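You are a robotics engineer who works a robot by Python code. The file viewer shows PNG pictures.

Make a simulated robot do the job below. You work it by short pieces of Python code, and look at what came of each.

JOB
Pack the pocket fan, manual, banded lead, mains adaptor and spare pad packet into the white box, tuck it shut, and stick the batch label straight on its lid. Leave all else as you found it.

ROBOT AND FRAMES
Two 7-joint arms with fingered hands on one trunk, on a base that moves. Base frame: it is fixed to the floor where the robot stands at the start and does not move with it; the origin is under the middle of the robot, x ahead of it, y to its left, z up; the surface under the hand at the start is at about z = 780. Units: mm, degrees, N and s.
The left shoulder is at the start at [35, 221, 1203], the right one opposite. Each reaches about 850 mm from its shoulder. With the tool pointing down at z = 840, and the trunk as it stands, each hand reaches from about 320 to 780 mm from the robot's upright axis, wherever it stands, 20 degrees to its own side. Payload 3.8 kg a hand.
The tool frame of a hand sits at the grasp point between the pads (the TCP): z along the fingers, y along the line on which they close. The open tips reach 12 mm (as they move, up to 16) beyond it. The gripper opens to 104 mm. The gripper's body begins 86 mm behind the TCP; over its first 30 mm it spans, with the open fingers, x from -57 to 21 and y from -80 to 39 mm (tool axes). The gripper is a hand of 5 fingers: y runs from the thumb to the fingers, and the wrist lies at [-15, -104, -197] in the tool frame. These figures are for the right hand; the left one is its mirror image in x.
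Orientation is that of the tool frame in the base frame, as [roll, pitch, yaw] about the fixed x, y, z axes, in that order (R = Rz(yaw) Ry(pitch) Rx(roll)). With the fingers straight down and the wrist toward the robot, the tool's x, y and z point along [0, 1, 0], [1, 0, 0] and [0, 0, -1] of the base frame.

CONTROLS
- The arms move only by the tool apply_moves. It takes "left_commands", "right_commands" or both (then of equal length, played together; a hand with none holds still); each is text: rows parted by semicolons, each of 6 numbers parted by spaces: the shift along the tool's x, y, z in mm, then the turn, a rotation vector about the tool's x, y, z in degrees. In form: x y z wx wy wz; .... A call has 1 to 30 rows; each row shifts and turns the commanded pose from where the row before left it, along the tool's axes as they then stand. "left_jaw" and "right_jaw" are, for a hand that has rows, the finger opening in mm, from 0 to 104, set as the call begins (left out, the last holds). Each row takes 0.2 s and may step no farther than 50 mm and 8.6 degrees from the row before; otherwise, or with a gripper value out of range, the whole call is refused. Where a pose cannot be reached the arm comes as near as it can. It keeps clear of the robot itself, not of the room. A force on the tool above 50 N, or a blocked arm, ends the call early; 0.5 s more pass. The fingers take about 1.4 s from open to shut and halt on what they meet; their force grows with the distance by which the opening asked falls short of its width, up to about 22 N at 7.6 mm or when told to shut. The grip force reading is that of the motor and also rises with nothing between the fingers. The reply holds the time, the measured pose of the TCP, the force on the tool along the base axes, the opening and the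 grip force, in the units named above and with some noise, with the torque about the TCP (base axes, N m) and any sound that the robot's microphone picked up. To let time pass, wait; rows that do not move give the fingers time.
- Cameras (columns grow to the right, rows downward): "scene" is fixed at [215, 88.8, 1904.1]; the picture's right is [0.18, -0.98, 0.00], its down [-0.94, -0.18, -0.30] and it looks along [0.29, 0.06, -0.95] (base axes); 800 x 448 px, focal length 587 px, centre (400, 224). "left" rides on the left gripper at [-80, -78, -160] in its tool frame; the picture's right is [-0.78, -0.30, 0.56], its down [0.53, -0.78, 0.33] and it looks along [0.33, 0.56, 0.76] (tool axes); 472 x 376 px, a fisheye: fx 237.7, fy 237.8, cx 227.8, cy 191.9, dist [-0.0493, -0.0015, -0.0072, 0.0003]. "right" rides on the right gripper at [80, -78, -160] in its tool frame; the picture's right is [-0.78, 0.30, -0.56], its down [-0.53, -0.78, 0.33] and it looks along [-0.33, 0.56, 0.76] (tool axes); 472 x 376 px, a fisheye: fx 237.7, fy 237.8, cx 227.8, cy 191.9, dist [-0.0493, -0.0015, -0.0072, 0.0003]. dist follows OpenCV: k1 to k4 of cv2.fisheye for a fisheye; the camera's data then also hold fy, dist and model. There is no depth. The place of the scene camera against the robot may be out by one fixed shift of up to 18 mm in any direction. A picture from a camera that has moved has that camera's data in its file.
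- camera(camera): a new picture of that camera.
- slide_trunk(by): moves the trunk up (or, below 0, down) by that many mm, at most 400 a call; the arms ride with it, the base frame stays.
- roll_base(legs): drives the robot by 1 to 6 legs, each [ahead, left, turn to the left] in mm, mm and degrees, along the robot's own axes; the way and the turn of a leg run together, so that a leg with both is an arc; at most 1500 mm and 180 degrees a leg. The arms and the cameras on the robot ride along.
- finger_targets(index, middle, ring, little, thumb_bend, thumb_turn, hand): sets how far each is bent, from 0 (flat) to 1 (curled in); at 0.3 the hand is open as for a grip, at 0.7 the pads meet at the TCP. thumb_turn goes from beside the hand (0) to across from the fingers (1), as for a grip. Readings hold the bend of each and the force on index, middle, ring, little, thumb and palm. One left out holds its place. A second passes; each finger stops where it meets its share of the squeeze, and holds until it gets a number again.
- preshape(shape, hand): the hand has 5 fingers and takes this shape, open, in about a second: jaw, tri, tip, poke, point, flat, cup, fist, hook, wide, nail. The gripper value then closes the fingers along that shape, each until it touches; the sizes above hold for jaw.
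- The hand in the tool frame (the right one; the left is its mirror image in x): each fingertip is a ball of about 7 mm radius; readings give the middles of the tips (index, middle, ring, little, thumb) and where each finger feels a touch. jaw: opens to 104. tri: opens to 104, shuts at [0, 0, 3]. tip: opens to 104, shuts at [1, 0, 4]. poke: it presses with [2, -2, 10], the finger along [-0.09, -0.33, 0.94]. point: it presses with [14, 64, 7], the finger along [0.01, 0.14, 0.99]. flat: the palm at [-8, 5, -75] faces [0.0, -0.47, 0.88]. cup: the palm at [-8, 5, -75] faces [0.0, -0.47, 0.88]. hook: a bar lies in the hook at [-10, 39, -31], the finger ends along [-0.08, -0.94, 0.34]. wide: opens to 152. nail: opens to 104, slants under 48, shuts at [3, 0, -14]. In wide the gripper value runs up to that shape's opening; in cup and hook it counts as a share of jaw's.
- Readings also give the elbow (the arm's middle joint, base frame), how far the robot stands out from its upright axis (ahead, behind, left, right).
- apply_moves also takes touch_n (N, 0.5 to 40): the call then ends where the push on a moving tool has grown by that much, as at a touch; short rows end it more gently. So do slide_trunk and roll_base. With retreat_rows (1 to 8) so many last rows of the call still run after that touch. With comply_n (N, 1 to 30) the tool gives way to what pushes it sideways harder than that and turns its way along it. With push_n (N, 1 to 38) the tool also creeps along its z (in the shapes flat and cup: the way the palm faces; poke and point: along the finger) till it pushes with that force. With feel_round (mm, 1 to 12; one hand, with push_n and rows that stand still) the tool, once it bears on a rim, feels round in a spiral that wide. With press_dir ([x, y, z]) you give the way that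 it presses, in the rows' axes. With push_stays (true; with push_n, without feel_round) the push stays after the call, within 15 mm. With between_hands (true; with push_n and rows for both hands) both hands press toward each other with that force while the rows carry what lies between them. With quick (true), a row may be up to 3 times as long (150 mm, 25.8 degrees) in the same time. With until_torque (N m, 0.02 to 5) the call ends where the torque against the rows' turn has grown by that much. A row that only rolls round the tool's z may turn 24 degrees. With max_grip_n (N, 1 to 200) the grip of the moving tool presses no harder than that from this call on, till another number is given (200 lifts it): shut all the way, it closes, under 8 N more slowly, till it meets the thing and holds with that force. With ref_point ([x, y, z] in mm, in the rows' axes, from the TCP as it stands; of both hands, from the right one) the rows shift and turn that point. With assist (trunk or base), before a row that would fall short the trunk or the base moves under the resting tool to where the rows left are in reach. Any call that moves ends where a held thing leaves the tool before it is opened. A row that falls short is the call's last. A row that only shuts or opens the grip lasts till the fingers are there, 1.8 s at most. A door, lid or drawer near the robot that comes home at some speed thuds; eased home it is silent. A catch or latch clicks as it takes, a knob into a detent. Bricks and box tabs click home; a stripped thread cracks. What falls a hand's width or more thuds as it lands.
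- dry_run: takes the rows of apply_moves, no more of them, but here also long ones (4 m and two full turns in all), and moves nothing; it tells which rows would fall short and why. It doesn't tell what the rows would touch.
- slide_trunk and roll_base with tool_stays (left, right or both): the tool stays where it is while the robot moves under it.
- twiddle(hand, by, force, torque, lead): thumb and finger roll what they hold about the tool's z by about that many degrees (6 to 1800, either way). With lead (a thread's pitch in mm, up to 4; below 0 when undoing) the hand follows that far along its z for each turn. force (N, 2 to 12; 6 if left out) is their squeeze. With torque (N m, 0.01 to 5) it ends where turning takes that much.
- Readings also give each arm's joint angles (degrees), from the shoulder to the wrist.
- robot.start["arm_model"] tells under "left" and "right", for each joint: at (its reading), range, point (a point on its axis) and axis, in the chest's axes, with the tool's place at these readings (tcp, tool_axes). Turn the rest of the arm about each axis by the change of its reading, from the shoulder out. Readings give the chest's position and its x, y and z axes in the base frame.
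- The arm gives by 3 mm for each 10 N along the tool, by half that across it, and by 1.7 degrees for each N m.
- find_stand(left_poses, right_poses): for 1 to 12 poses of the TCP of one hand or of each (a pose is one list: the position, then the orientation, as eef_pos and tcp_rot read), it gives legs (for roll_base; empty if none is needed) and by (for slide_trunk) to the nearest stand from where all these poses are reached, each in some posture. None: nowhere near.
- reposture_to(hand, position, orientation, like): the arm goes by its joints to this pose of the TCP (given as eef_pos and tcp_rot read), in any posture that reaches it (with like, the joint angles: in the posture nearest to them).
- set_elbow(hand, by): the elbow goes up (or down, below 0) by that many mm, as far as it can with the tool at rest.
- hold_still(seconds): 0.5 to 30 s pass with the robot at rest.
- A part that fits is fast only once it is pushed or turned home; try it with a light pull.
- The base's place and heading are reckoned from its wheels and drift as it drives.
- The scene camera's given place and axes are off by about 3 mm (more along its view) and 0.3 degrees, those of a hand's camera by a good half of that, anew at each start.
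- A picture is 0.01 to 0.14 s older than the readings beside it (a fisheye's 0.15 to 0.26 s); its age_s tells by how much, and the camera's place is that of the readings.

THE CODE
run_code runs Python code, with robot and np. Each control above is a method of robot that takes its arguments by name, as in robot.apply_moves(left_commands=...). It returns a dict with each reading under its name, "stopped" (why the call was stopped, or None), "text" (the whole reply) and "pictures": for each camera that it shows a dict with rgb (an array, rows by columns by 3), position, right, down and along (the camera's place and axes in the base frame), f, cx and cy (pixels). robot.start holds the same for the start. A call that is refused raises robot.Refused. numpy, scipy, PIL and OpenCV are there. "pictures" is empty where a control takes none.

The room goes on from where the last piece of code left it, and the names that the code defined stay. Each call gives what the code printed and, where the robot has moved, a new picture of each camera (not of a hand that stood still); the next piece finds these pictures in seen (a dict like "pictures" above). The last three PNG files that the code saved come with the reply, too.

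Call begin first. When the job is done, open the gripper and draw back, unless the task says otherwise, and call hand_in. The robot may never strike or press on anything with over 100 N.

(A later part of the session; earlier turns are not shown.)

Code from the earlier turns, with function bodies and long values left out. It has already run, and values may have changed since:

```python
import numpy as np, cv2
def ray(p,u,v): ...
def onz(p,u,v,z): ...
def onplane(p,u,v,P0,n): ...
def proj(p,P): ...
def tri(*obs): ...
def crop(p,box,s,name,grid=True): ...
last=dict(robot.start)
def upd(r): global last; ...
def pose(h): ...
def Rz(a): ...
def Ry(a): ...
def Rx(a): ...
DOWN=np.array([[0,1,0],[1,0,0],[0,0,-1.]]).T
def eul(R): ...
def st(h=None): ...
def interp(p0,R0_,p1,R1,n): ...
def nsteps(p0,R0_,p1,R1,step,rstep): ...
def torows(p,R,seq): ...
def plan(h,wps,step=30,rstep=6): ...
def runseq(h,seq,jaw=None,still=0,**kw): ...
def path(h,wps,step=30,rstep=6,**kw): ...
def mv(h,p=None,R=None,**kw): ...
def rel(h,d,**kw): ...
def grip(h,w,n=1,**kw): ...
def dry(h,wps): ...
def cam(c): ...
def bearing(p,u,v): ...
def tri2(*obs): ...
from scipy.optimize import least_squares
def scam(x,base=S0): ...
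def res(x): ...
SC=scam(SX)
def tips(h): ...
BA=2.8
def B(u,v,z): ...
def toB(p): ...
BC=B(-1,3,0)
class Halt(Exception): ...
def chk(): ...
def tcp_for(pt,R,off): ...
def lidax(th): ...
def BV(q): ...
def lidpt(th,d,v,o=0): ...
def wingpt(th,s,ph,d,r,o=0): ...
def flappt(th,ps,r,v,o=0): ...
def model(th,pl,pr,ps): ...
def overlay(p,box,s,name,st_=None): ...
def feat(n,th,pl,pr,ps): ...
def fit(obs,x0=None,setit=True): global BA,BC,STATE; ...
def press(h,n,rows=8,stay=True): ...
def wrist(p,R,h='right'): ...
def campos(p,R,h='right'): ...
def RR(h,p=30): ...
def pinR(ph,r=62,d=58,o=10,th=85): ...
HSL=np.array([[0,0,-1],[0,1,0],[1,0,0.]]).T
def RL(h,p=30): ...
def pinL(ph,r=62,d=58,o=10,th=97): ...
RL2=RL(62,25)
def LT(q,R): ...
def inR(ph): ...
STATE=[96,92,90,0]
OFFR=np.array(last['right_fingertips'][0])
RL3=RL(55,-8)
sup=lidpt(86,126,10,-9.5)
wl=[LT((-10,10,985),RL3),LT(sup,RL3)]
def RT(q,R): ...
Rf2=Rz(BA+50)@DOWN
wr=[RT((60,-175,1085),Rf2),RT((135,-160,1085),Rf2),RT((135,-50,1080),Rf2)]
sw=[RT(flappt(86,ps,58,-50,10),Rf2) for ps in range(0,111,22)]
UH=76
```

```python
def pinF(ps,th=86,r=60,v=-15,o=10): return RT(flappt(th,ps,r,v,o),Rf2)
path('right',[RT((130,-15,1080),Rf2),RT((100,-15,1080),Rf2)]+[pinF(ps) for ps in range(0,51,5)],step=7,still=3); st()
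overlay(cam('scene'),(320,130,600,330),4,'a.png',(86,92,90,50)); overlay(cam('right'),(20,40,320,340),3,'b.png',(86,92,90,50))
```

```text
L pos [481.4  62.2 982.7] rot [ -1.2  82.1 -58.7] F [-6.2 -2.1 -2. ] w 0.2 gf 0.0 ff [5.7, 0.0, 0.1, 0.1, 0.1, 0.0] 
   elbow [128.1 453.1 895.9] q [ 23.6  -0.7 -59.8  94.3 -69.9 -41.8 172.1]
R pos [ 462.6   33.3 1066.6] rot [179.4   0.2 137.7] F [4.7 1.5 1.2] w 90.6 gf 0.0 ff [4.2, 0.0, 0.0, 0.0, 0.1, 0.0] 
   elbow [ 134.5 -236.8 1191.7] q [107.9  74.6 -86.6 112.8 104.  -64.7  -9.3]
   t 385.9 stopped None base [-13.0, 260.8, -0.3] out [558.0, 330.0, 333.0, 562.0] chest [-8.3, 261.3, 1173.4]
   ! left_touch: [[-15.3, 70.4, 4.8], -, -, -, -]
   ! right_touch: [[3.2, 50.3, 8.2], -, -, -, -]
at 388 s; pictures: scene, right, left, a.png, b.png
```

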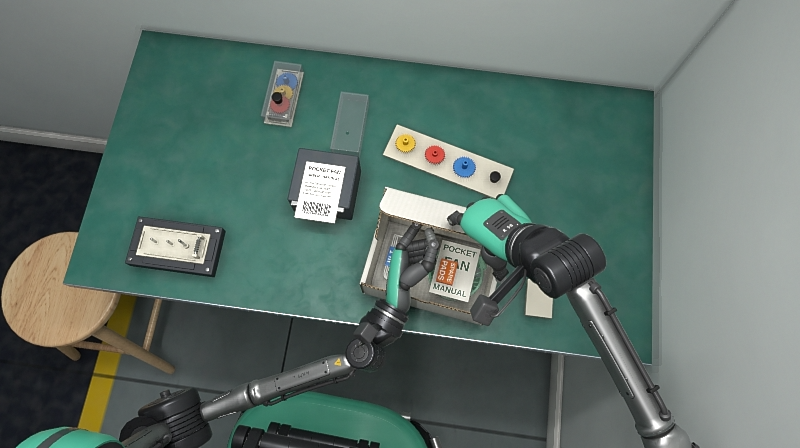

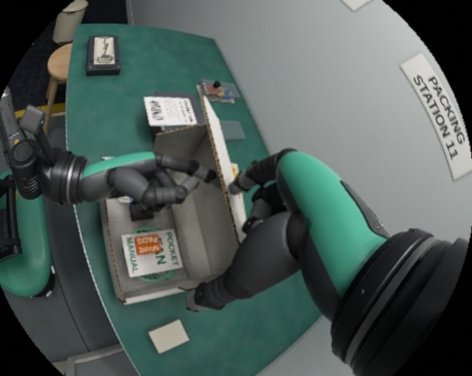

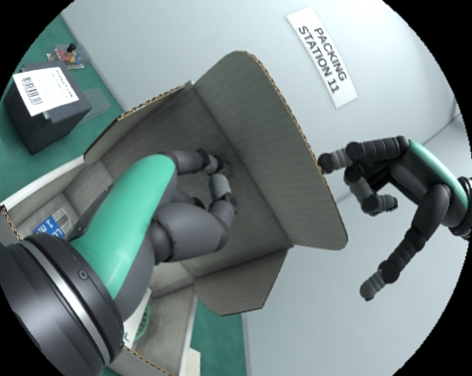

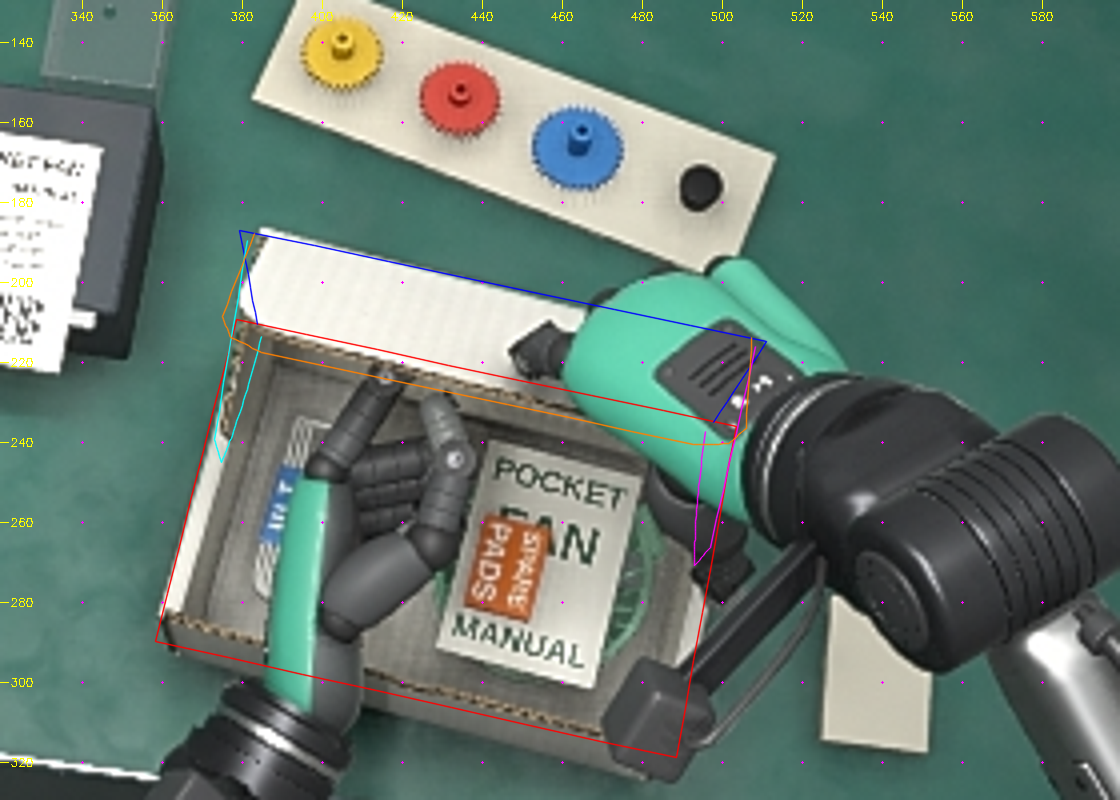

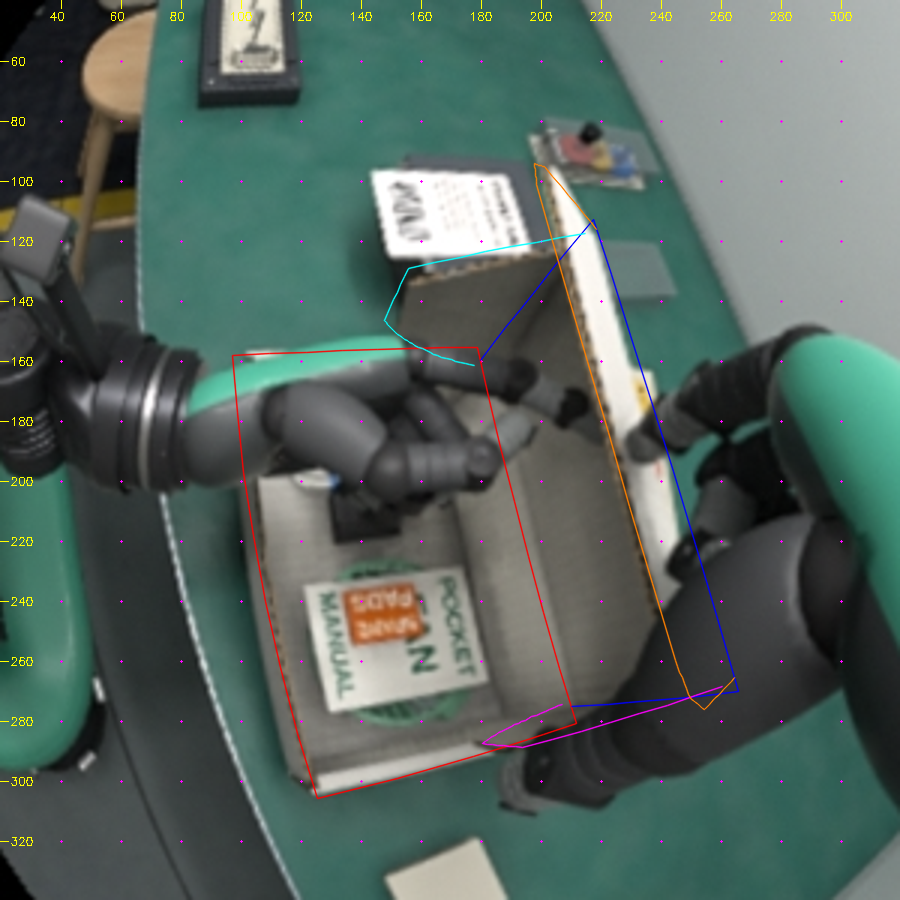

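```python
S,pL,pR=seen['scene'],seen['left'],seen['right']
overlay(pL,(0,20,400,376),3,'a.png',(86,92,90,50))
x=fit([(S,'FL',359.5,283.5),(S,'TL',385,186.7),(S,'PL',379.5,206),(S,'WLc',376,238),(pL,'TL',189,82),(pL,'TR',294,246),(pL,'WRt',263,309),(pL,'WRc',219,315),(pL,'PL',245,52),(pL,'PR',345,245),(pR,'FR',123,304)],x0=[84,92,90,43])
def flapco(q,th,ps):
    o=flappt(th,ps,0,0); f=flappt(th,ps,1,0)-o; n=flappt(th,ps,0,0,1)-o; return np.array([(q-o)@f,q[1],(q-o)@n])
print(flapco(toB(tips('right')[0]),STATE[0],STATE[3]), toB(tips('left')[0]))
overlay(pL,(0,20,400,376),3,'b.png',STATE)
```

```text
pose [486.5  86.6  -6.2] lid,wL,wR,flap [81.8 88.1 94.2 39.7] res 5.4
[ 60.5 -13.7   4.7] [ 46.5  17.  997.2]
at 388 s; pictures: a.png, b.png
```

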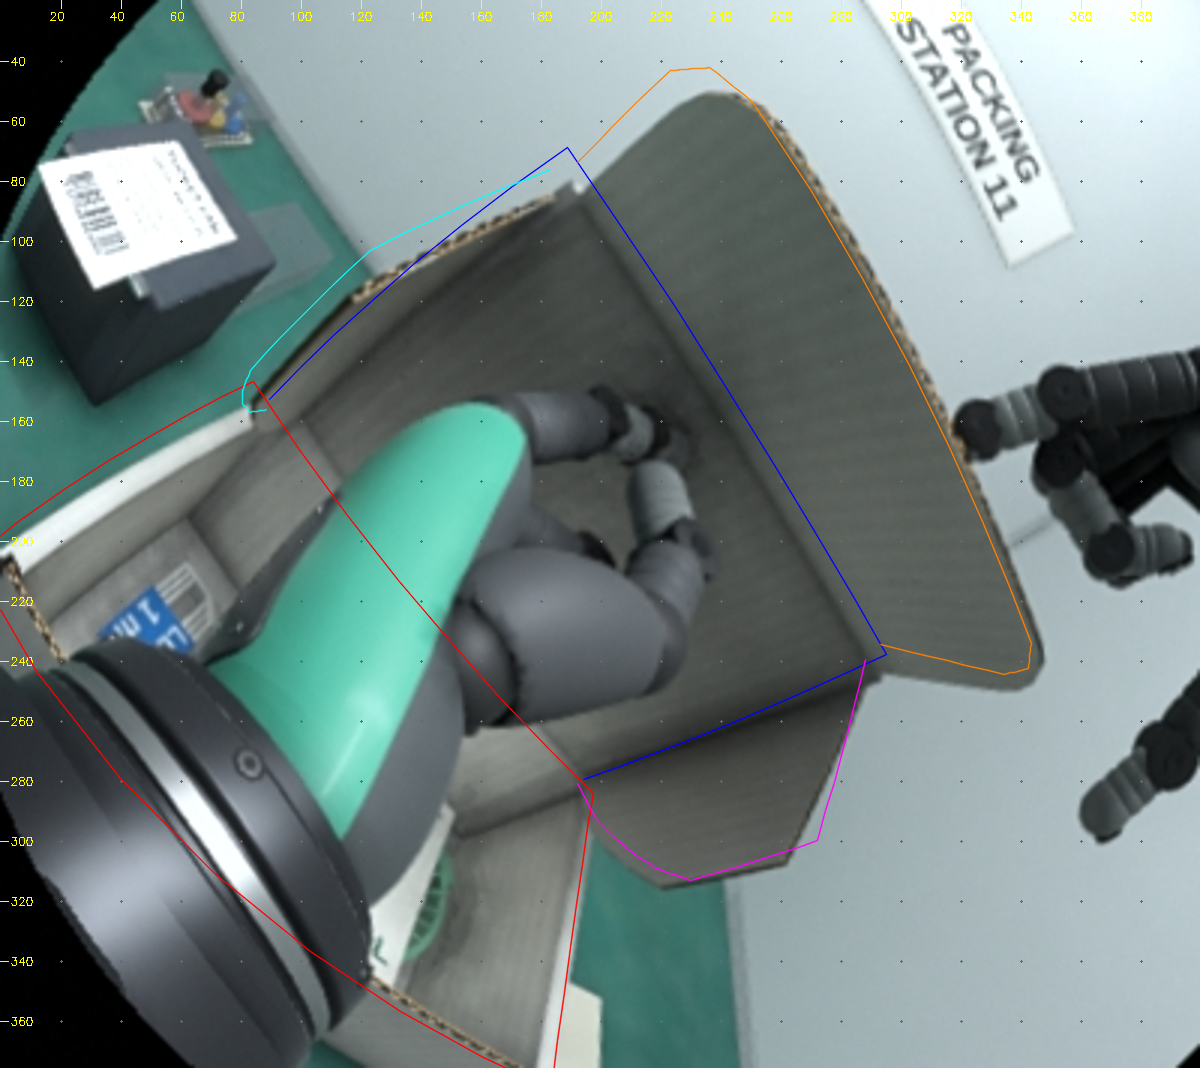

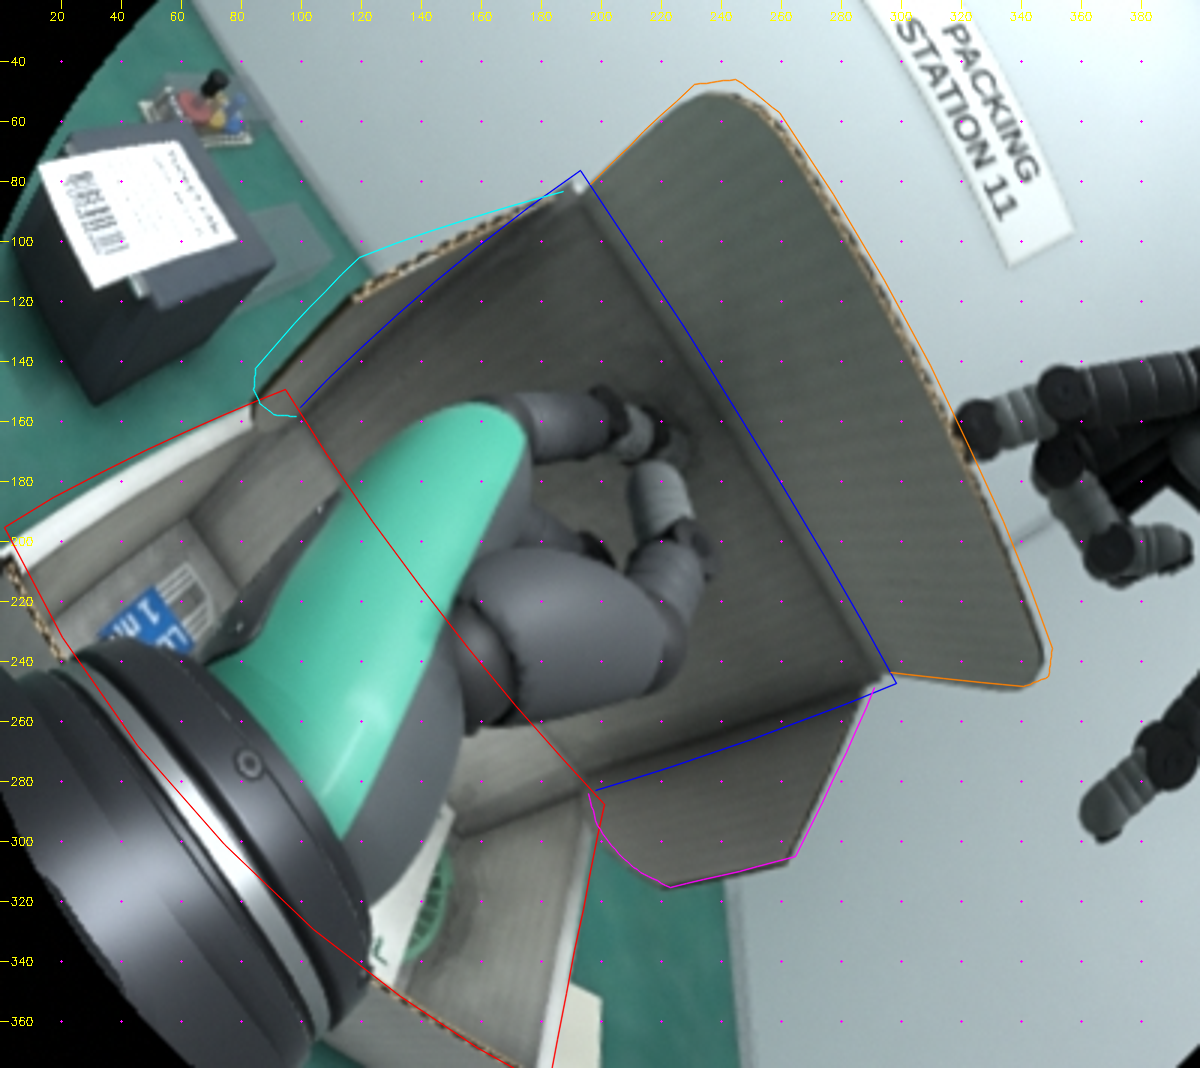

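```python
Rf2=pose('right')[1]; OFFR=np.array(last['right_fingertips'][0])
path('right',[pinF(ps,th=82,r=59,v=-12,o=7) for ps in range(45,91,5)],step=6,still=3); st()
overlay(cam('scene'),(320,130,600,330),4,'a.png',(82,92,90,88)); overlay(cam('left'),(0,20,400,376),3,'b.png',(82,92,90,88))
```

```text
L pos [484.6  61.3 982.8] rot [ -1.3  82.1 -58.6] F [-1.  -1.1 -0.5] w 96.0 gf 0.0 ff [2.2, 0.0, 0.0, 0.1, 0.0, 0.1] 
   elbow [131.5 453.  894.5] q [ 23.7  -0.6 -59.6  94.2 -69.8 -41.8 172.1]
R pos [ 446.    36.2 1022.2] rot [179.2   0.1 137.8] F [ 1.4 -0.4  2.8] w 90.7 gf 0.1 ff [2.7, 0.1, 0.0, 0.0, 0.0, 0.1] 
   elbow [ 114.3 -240.4 1179.8] q [103.2  78.7 -88.4 118.8 100.3 -58.9  -8.7]
   t 392.7 stopped None base [-13.0, 260.8, -0.3] out [558.0, 330.0, 333.0, 569.0] chest [-8.6, 261.4, 1173.4]
   ! left_touch: [[-16.5, 68.3, 5.4], -, -, -, -]
   ! right_touch: [[3.0, 51.6, 10.6], -, -, -, -]
at 395 s; pictures: scene, right, a.png, b.png
```

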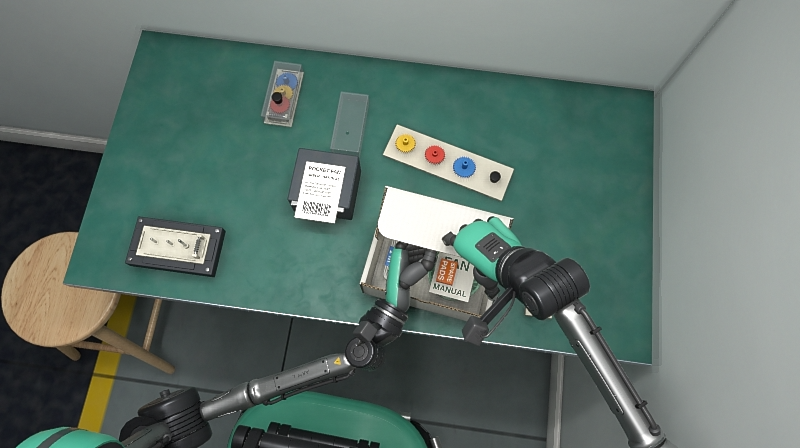

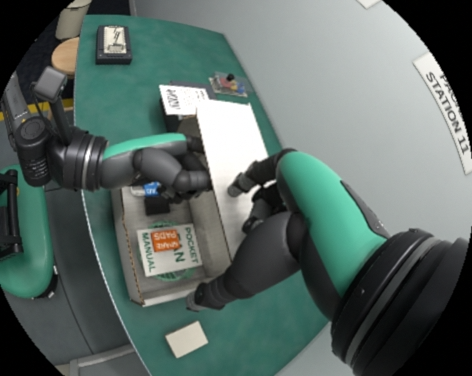

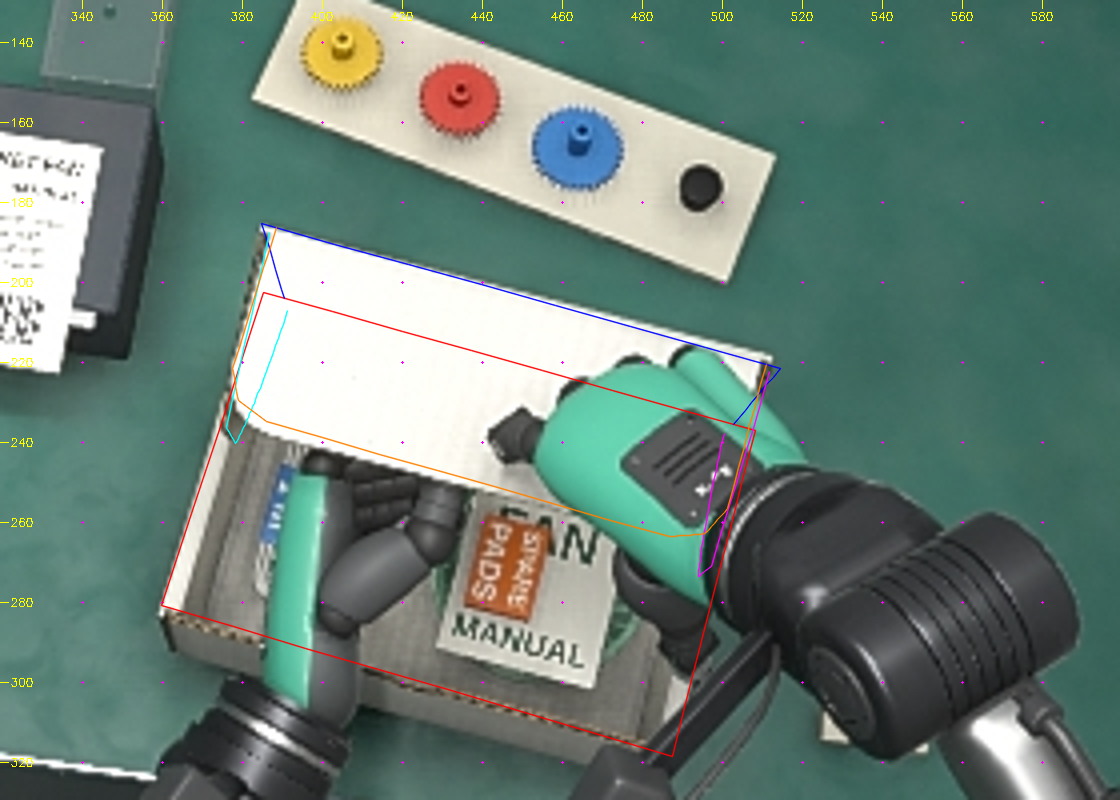

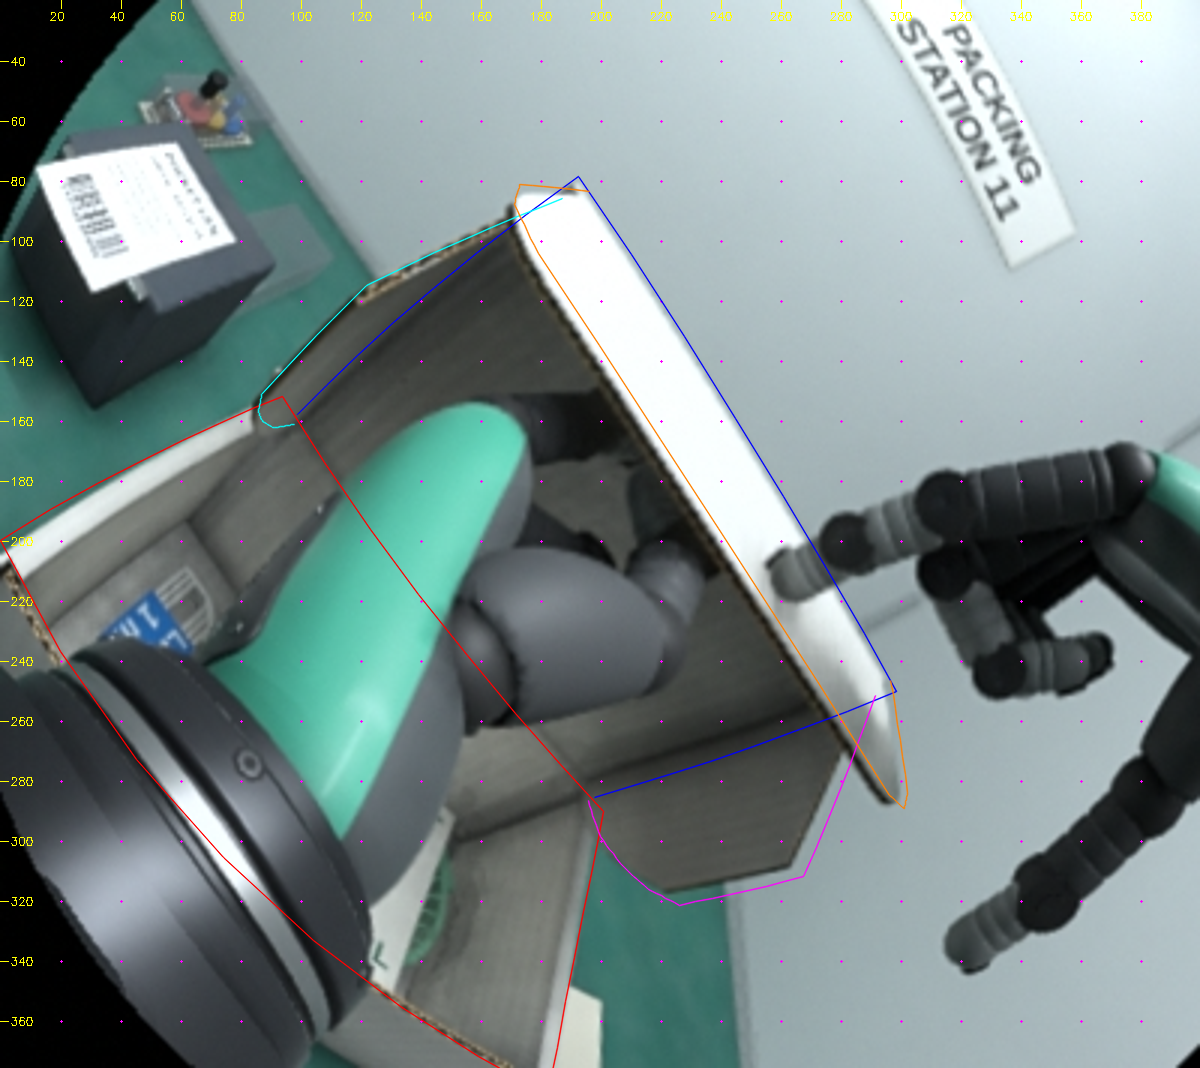

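```python
OFFL=np.array(last['left_fingertips'][0]); q=toB(tips('left')[0]); print(q)
RL4=Rz(-2.3-55)@Ry(5)@HSL
path('left',[LT(q+[-4,0,0],None if False else pose('left')[1]),LT(lidpt(81,86,q[1],-9.5),RL4)],step=6,rstep=3,still=1); st('left')
path('right',[pinF(ps,th=81,r=58,v=-12,o=8) for ps in (94,98,102,106,110)],step=4,still=4); st()
overlay(cam('scene'),(320,130,600,330),4,'a.png',(81,92,92,110)); overlay(cam('left'),(0,20,400,376),3,'b.png',(81,92,92,110))
```

```text
[ 48.4  16.6 996.4]
L pos [487.6  64.8 941.9] rot [179.1  84.8 121.5] F [-0.5  0.1  0.5] w 96.0 gf 0.1 ff [0.0, 0.0, 0.0, 0.0, 0.0, 0.0] 
   elbow [132.  459.1 893.9] q [ 23.8   0.4 -59.2  95.6 -54.2 -44.7 152.6]
   t 398.8 stopped None base [-13.0, 260.8, -0.3] out [563.0, 330.0, 333.0, 569.0] chest [-8.4, 261.5, 1173.4]
   ! right_touch: [[1.2, 54.7, 10.3], -, -, -, -]
L pos [487.7  64.9 941.9] rot [-179.7   84.9  122.7] F [-0.1 -0.3  0.1] w 96.0 gf 0.0 ff [0.0, 0.0, 0.0, 0.1, 0.0, 0.0] 
   elbow [132.4 458.6 900.6] q [ 24.    0.6 -59.5  95.1 -54.4 -44.6 153.5]
R pos [ 448.3   35.9 1002.1] rot [179.5   0.4 137.6] F [-0.5  0.4  3. ] w 89.1 gf 0.1 ff [2.8, 0.1, 0.1, 0.0, 0.0, 0.1] 
   elbow [ 115.8 -241.7 1178.9] q [102.6  78.5 -92.  118.8  98.  -55.6  -8.9]
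   t 402.0 stopped None base [-13.0, 260.8, -0.3] out [563.0, 330.0, 333.0, 568.0] chest [-9.2, 261.6, 1176.2]
   ! right_touch: [[-3.6, 53.5, 10.3], -, -, -, -]
at 404 s; pictures: scene, right, left, a.png, b.png
```

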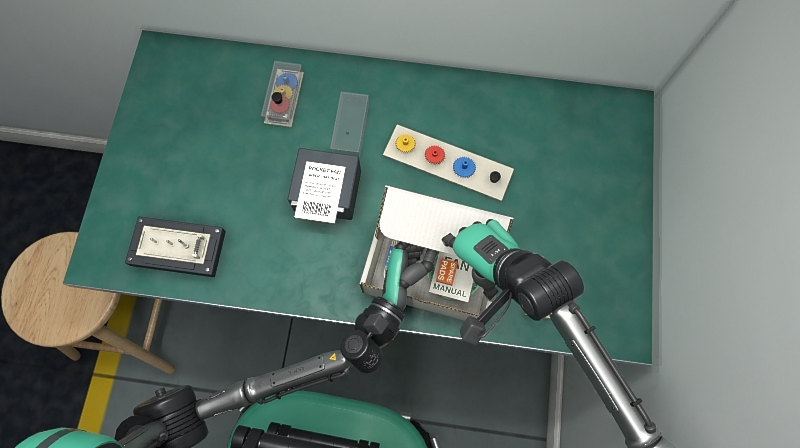

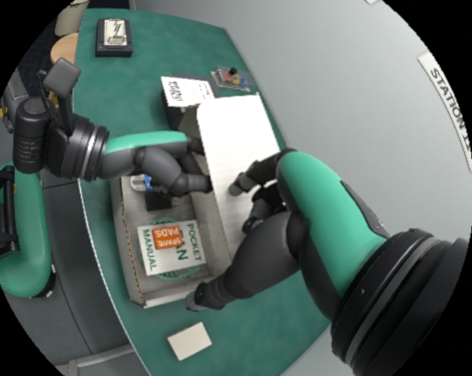

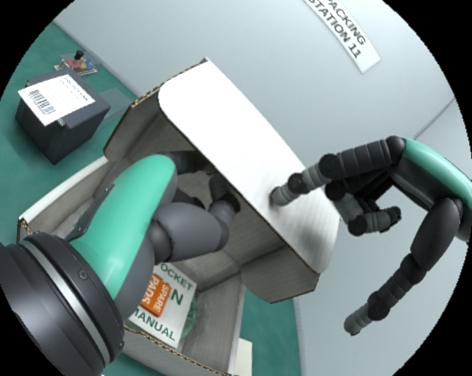

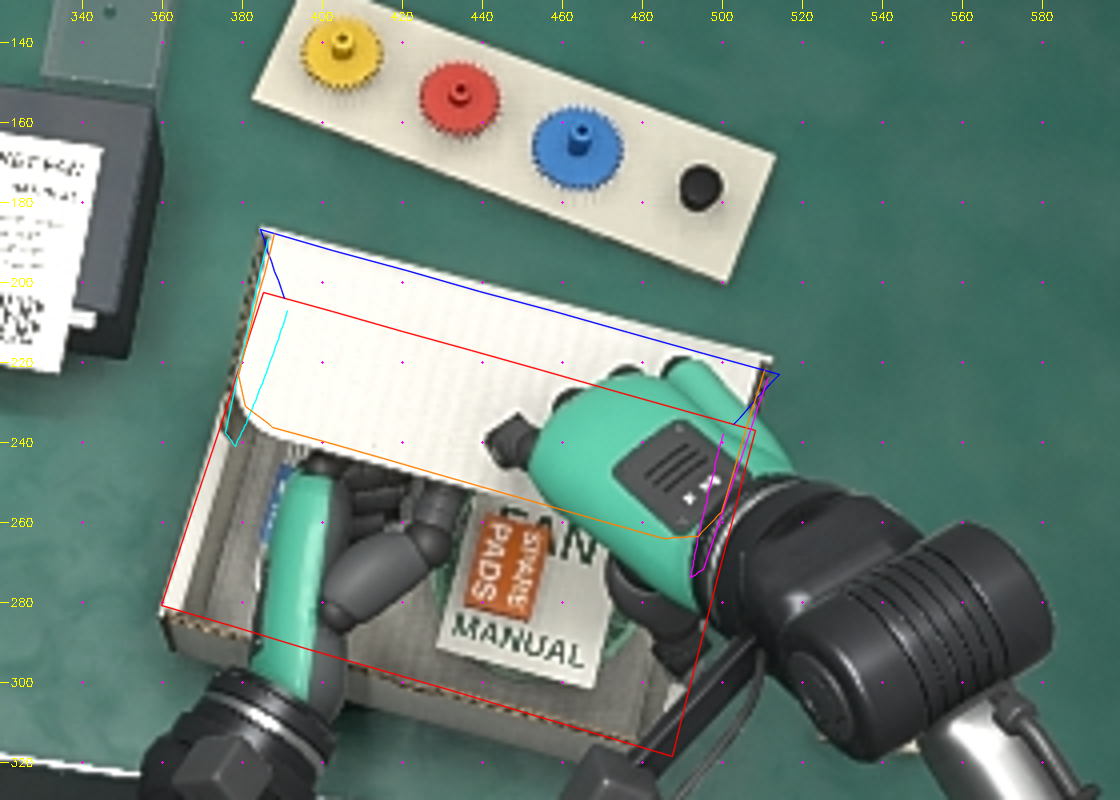

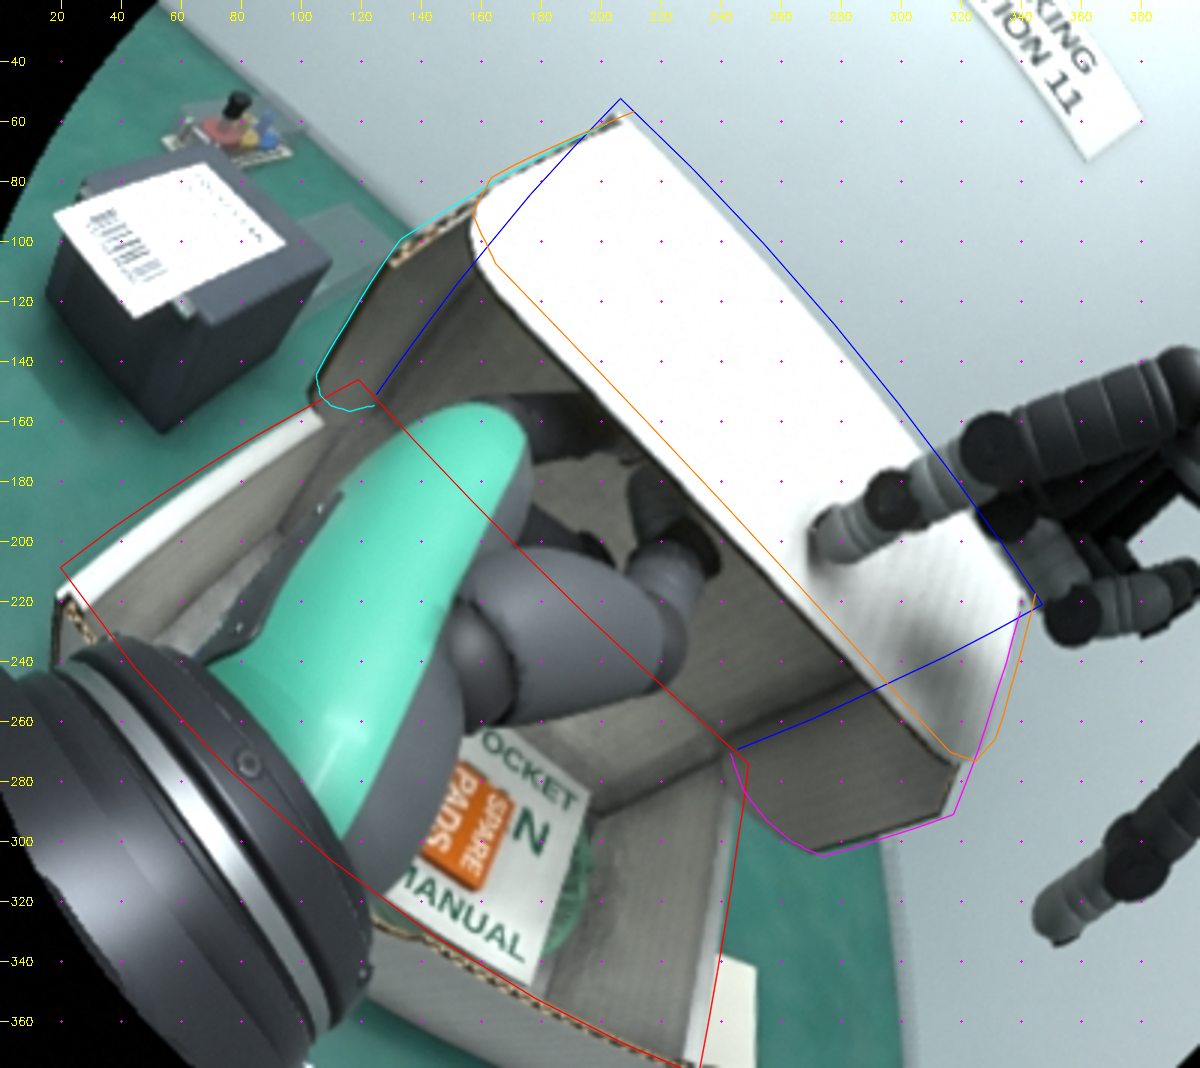

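```python
RL5=Rz(-65)@Ry(15)@HSL
wl=[LT((10,22,945),RL4),LT((-38,30,940),RL5),LT((-42,170,955),Rz(-75)@Ry(25)@HSL),LT((-20,215,1000),Rz(-75)@Ry(35)@HSL)]
dry('left',wl)
path('left',wl,step=15); st(); chk()
```

```text
every row is in reach
left fingertips at the last pose, as now bent (base frame): [[489.0, 302.0, 1000.0], [405.0, 342.0, 1015.0], [399.0, 354.0, 1004.0], [396.0, 364.0, 997.0], [453.0, 313.0, 1019.0]]
L pos [425.5 292.9 988. ] rot [179.8  54.9 105.2] F [ 0.1  0.  -0.2] w 96.0 gf 0.0 ff [0.1, 0.0, 0.0, 0.0, 0.0, 0.0] 
   elbow [ 139.   723.7 1040. ] q [ 39.7  59.6 -50.8 140.7  21.2 -52.5 115.1]
R pos [ 447.7   36.  1000.7] rot [179.7   0.4 137.5] F [-0.1 -0.7  2.3] w 89.9 gf 0.1 ff [1.8, 0.0, 0.0, 0.0, 0.0, 0.0] 
   elbow [ 118.5 -237.8 1179. ] q [102.9  78.6 -91.8 118.9  98.  -56.   -8.7]
   t 411.3 stopped None base [-13.0, 260.8, -0.3] out [520.0, 330.0, 530.0, 569.0] chest [-7.0, 260.8, 1174.4]
   ! right_touch: [[-4.6, 54.6, 9.1], -, -, -, -]
at 412 s; pictures: scene, left
```

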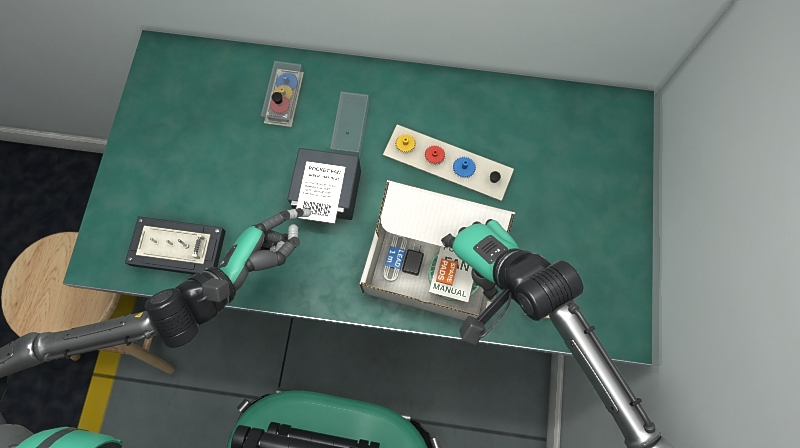

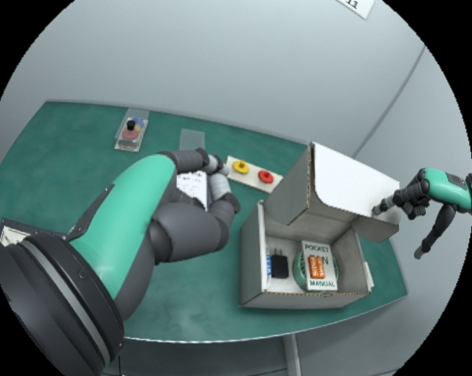

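```python
pL=seen['left'];S=seen['scene'];pR=cam('right')
crop(pL,(220,130,440,320),6,'a.png');crop(S,(345,170,535,330),7,'b.png');crop(pR,(90,70,300,320),5,'c.png')
```

```text
at 414 s; pictures: a.png, b.png, c.png
```

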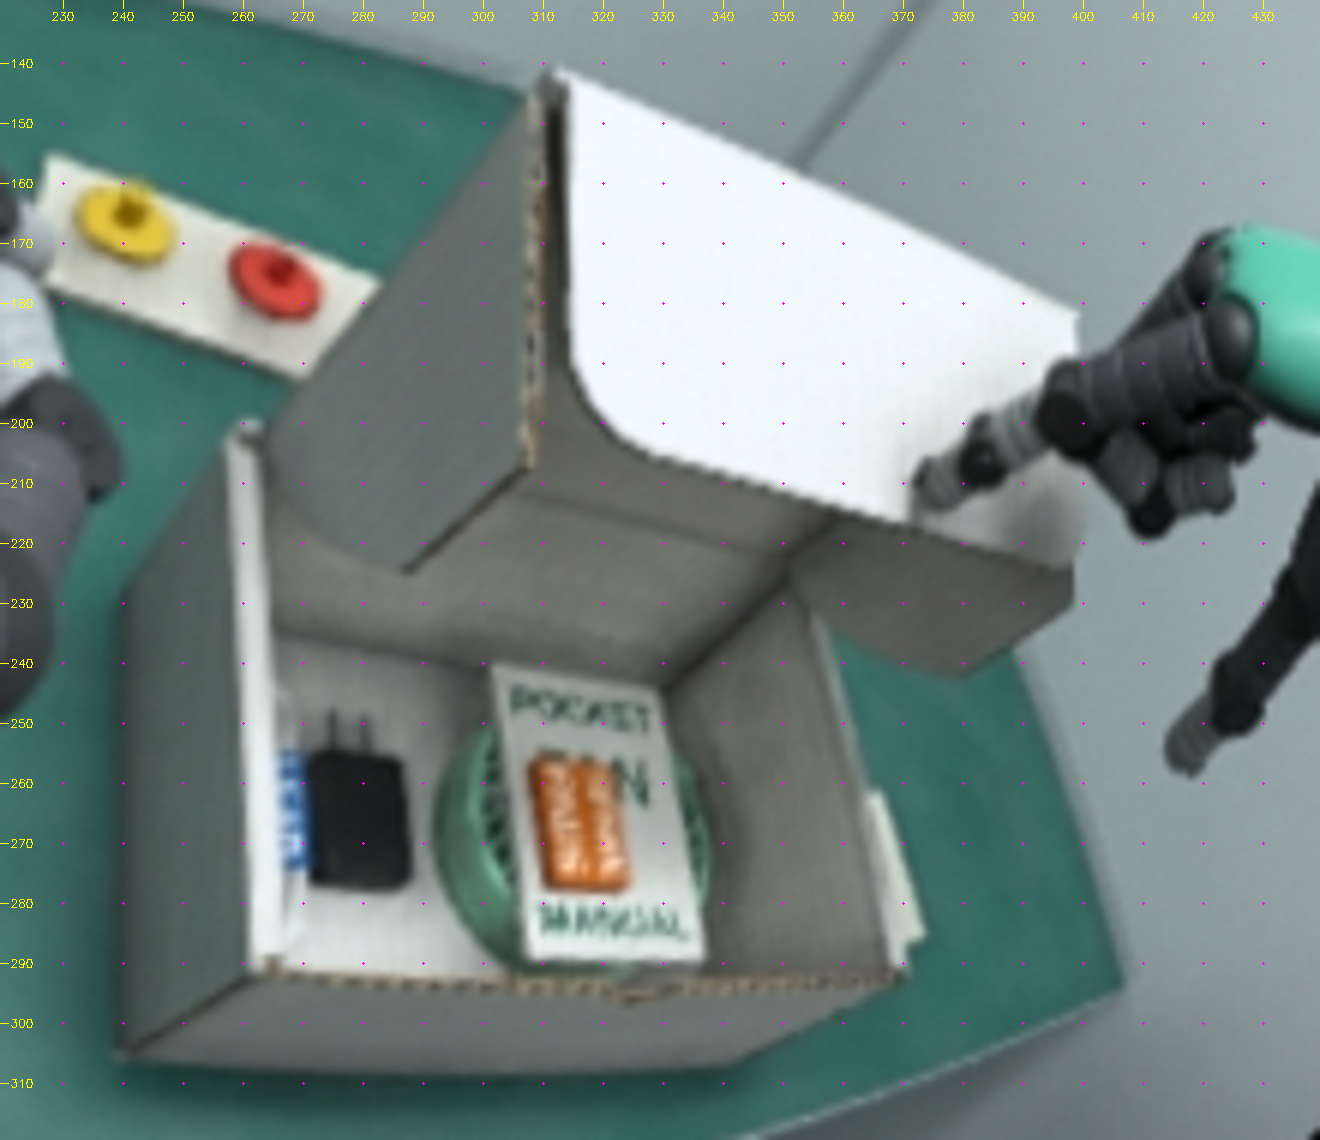

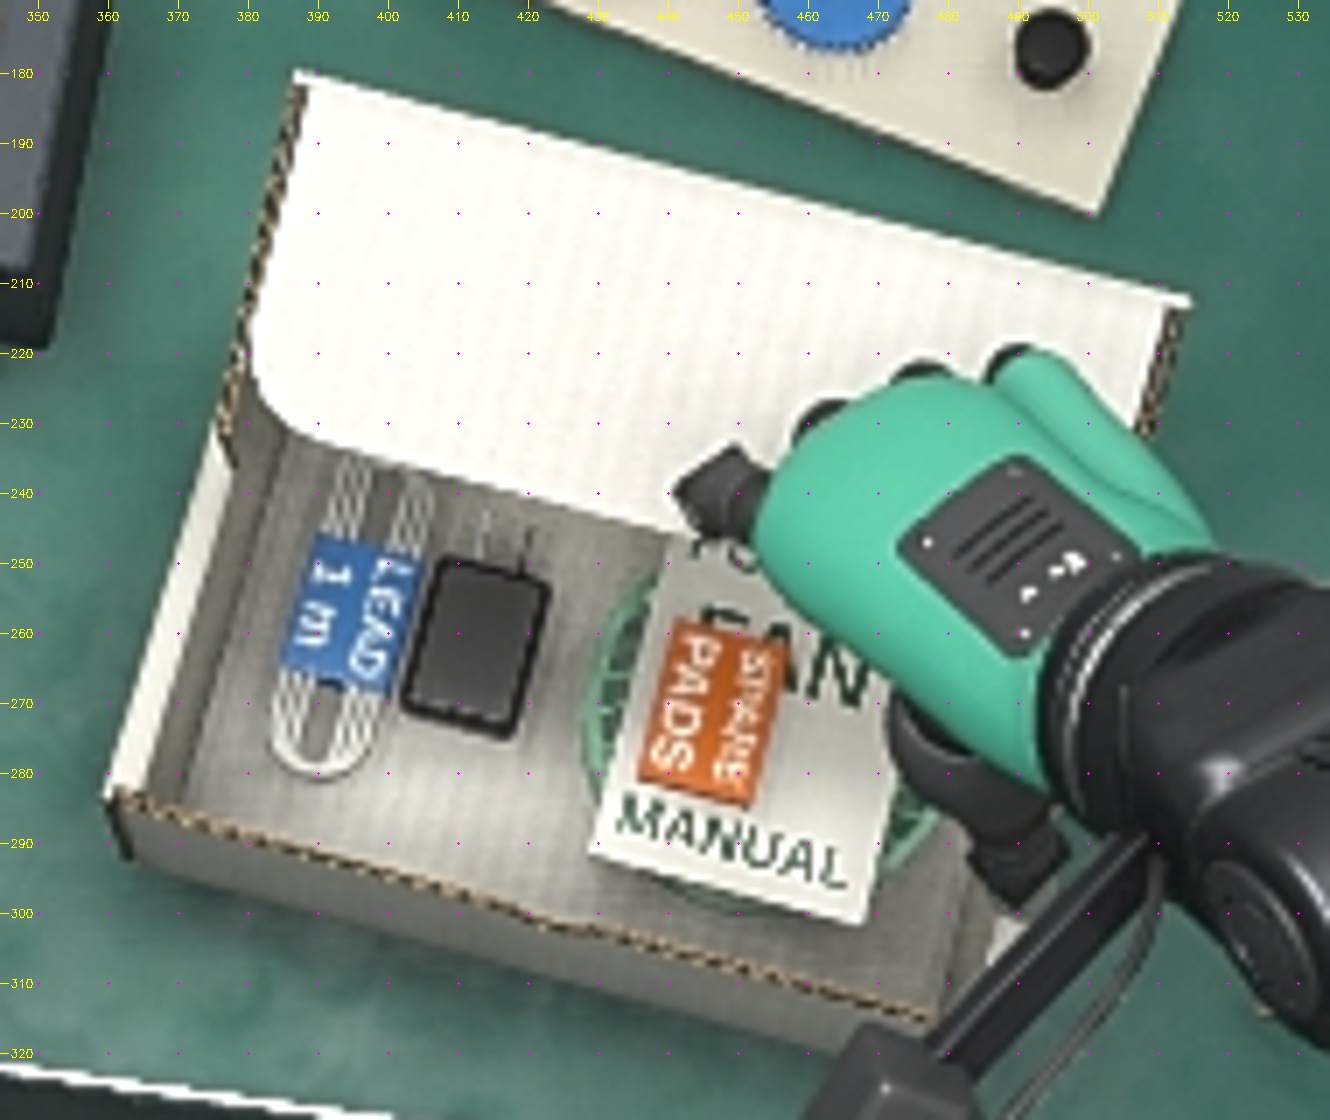

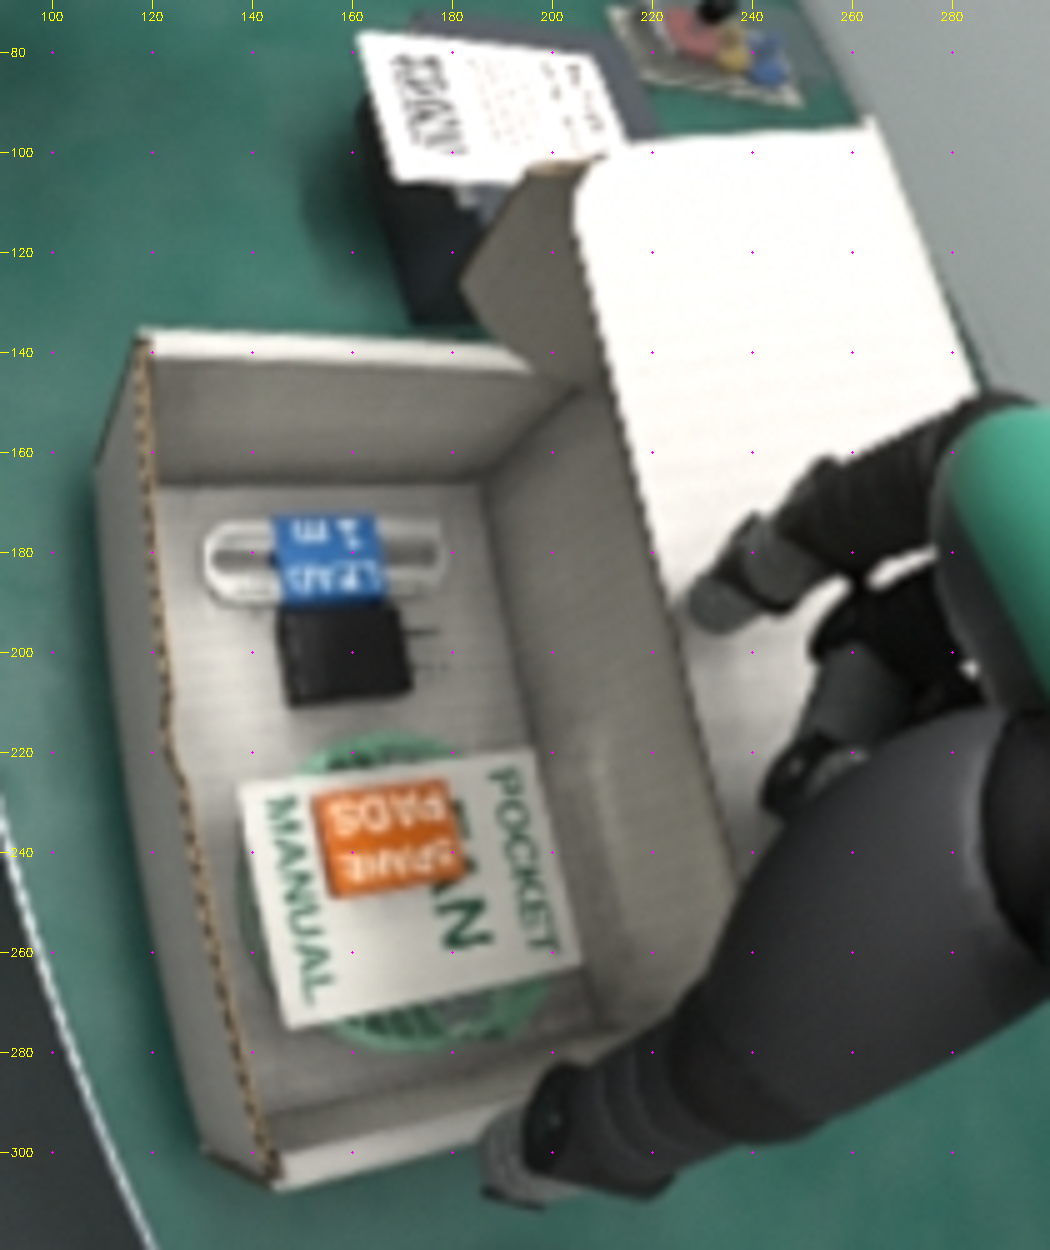

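```python
def fit(obs,x0=None,setit=True,fixuh=None):
    global BC,BA,STATE,UH
    uh0=UH
    x0=np.r_[BC[0],BC[1],BA,STATE if x0 is None else x0,78].astype(float)
    def res(x):
        global UH
        UH=x[7] if fixuh is None else fixuh
        out=list((x-x0)*np.array([.01]*7+[0.25]))
        for p,n,u,v in obs:
            q=np.array([x[0],x[1],0])+Rz(x[2])@feat(n,*x[3:7])
            pp=p if p.get('model')=='fisheye' else SC
            out+=list((proj(pp,q)-(u,v))*(1 if pp is p else 1.5))
        return out
    s=least_squares(res,x0); print('pose',s.x[:3],'lid,wL,wR,flap',s.x[3:7],'UH',round(s.x[7],1),'res',np.round(np.abs(s.fun[8:]).reshape(-1,2).max(1),1))
    if setit: BC=np.array([s.x[0],s.x[1],0]);BA=s.x[2];STATE=list(s.x[3:7]);UH=s.x[7] if fixuh is None else fixuh
    else: UH=uh0
    return s.x
fit([(S,'FL',359.3,283.5),(S,'TL',386.7,180),(S,'TR',514.5,213),(S,'PL',382.5,227.5),(S,'WLc',378,236),
 (pL,'FL',261,292.5),(pL,'FR',371,292),(pL,'FLb',238.5,305.5),(pL,'FRb',342,307),(pL,'TL',310,142),(pL,'TR',399.5,182.5),(pL,'WLt',307.5,207.5),(pL,'WLc',287.5,225),(pL,'WRc',379.5,242.7),(pL,'WRt',398.5,230),(pL,'PL',319,199),
 (pR,'FL',117.5,135.5),(pR,'FR',145,308),(pR,'FRb',130,299.5),(pR,'TL',264,93),(pR,'WLt',195,104),(pR,'WLc',181.5,126)],x0=[86,92,92,110])
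print(flapco(toB(tips('right')[0]),STATE[0],STATE[3]))
OFFR=np.array(last['right_fingertips'][0])
th=STATE[0]
path('right',[pinF(ps,th=th,r=64,v=-12,o=9) for ps in (100,90,80,70,60,50)],step=8,still=3); st('right')
pL=cam('left');S=cam('scene')
overlay(pL,(220,110,440,320),5,'a.png',(th,92,92,75));overlay(S,(345,150,535,330),6,'b.png',(th,92,92,75))
```

```text
pose [484.1  87.6  -4.6] lid,wL,wR,flap [ 82.   90.8  90.8 107.9] UH 87.1 res [1.1 3.4 1.7 2.1 1.7 1.1 1.4 1.7 0.9 2.4 1.6 0.1 0.5 0.5 1.7 3.8 1.1 1.6 1.9 1.1 1.5 2.4]
[ 70.6 -15.4   9.7]
R pos [ 465.8   37.7 1064.2] rot [179.2   0.  137.5] F [ 0.  -0.6 -0.2] w 92.2 gf 0.0 ff [0.1, 0.0, 0.0, 0.0, 0.0, 0.0] 
   elbow [ 139.  -231.  1197.1] q [106.8  73.8 -87.3 112.5 103.2 -63.2  -8.9]
   t 418.7 stopped None base [-13.0, 260.8, -0.3] out [539.0, 330.0, 530.0, 560.0] chest [-8.8, 261.6, 1178.7]
at 420 s; pictures: scene, right, a.png, b.png
```

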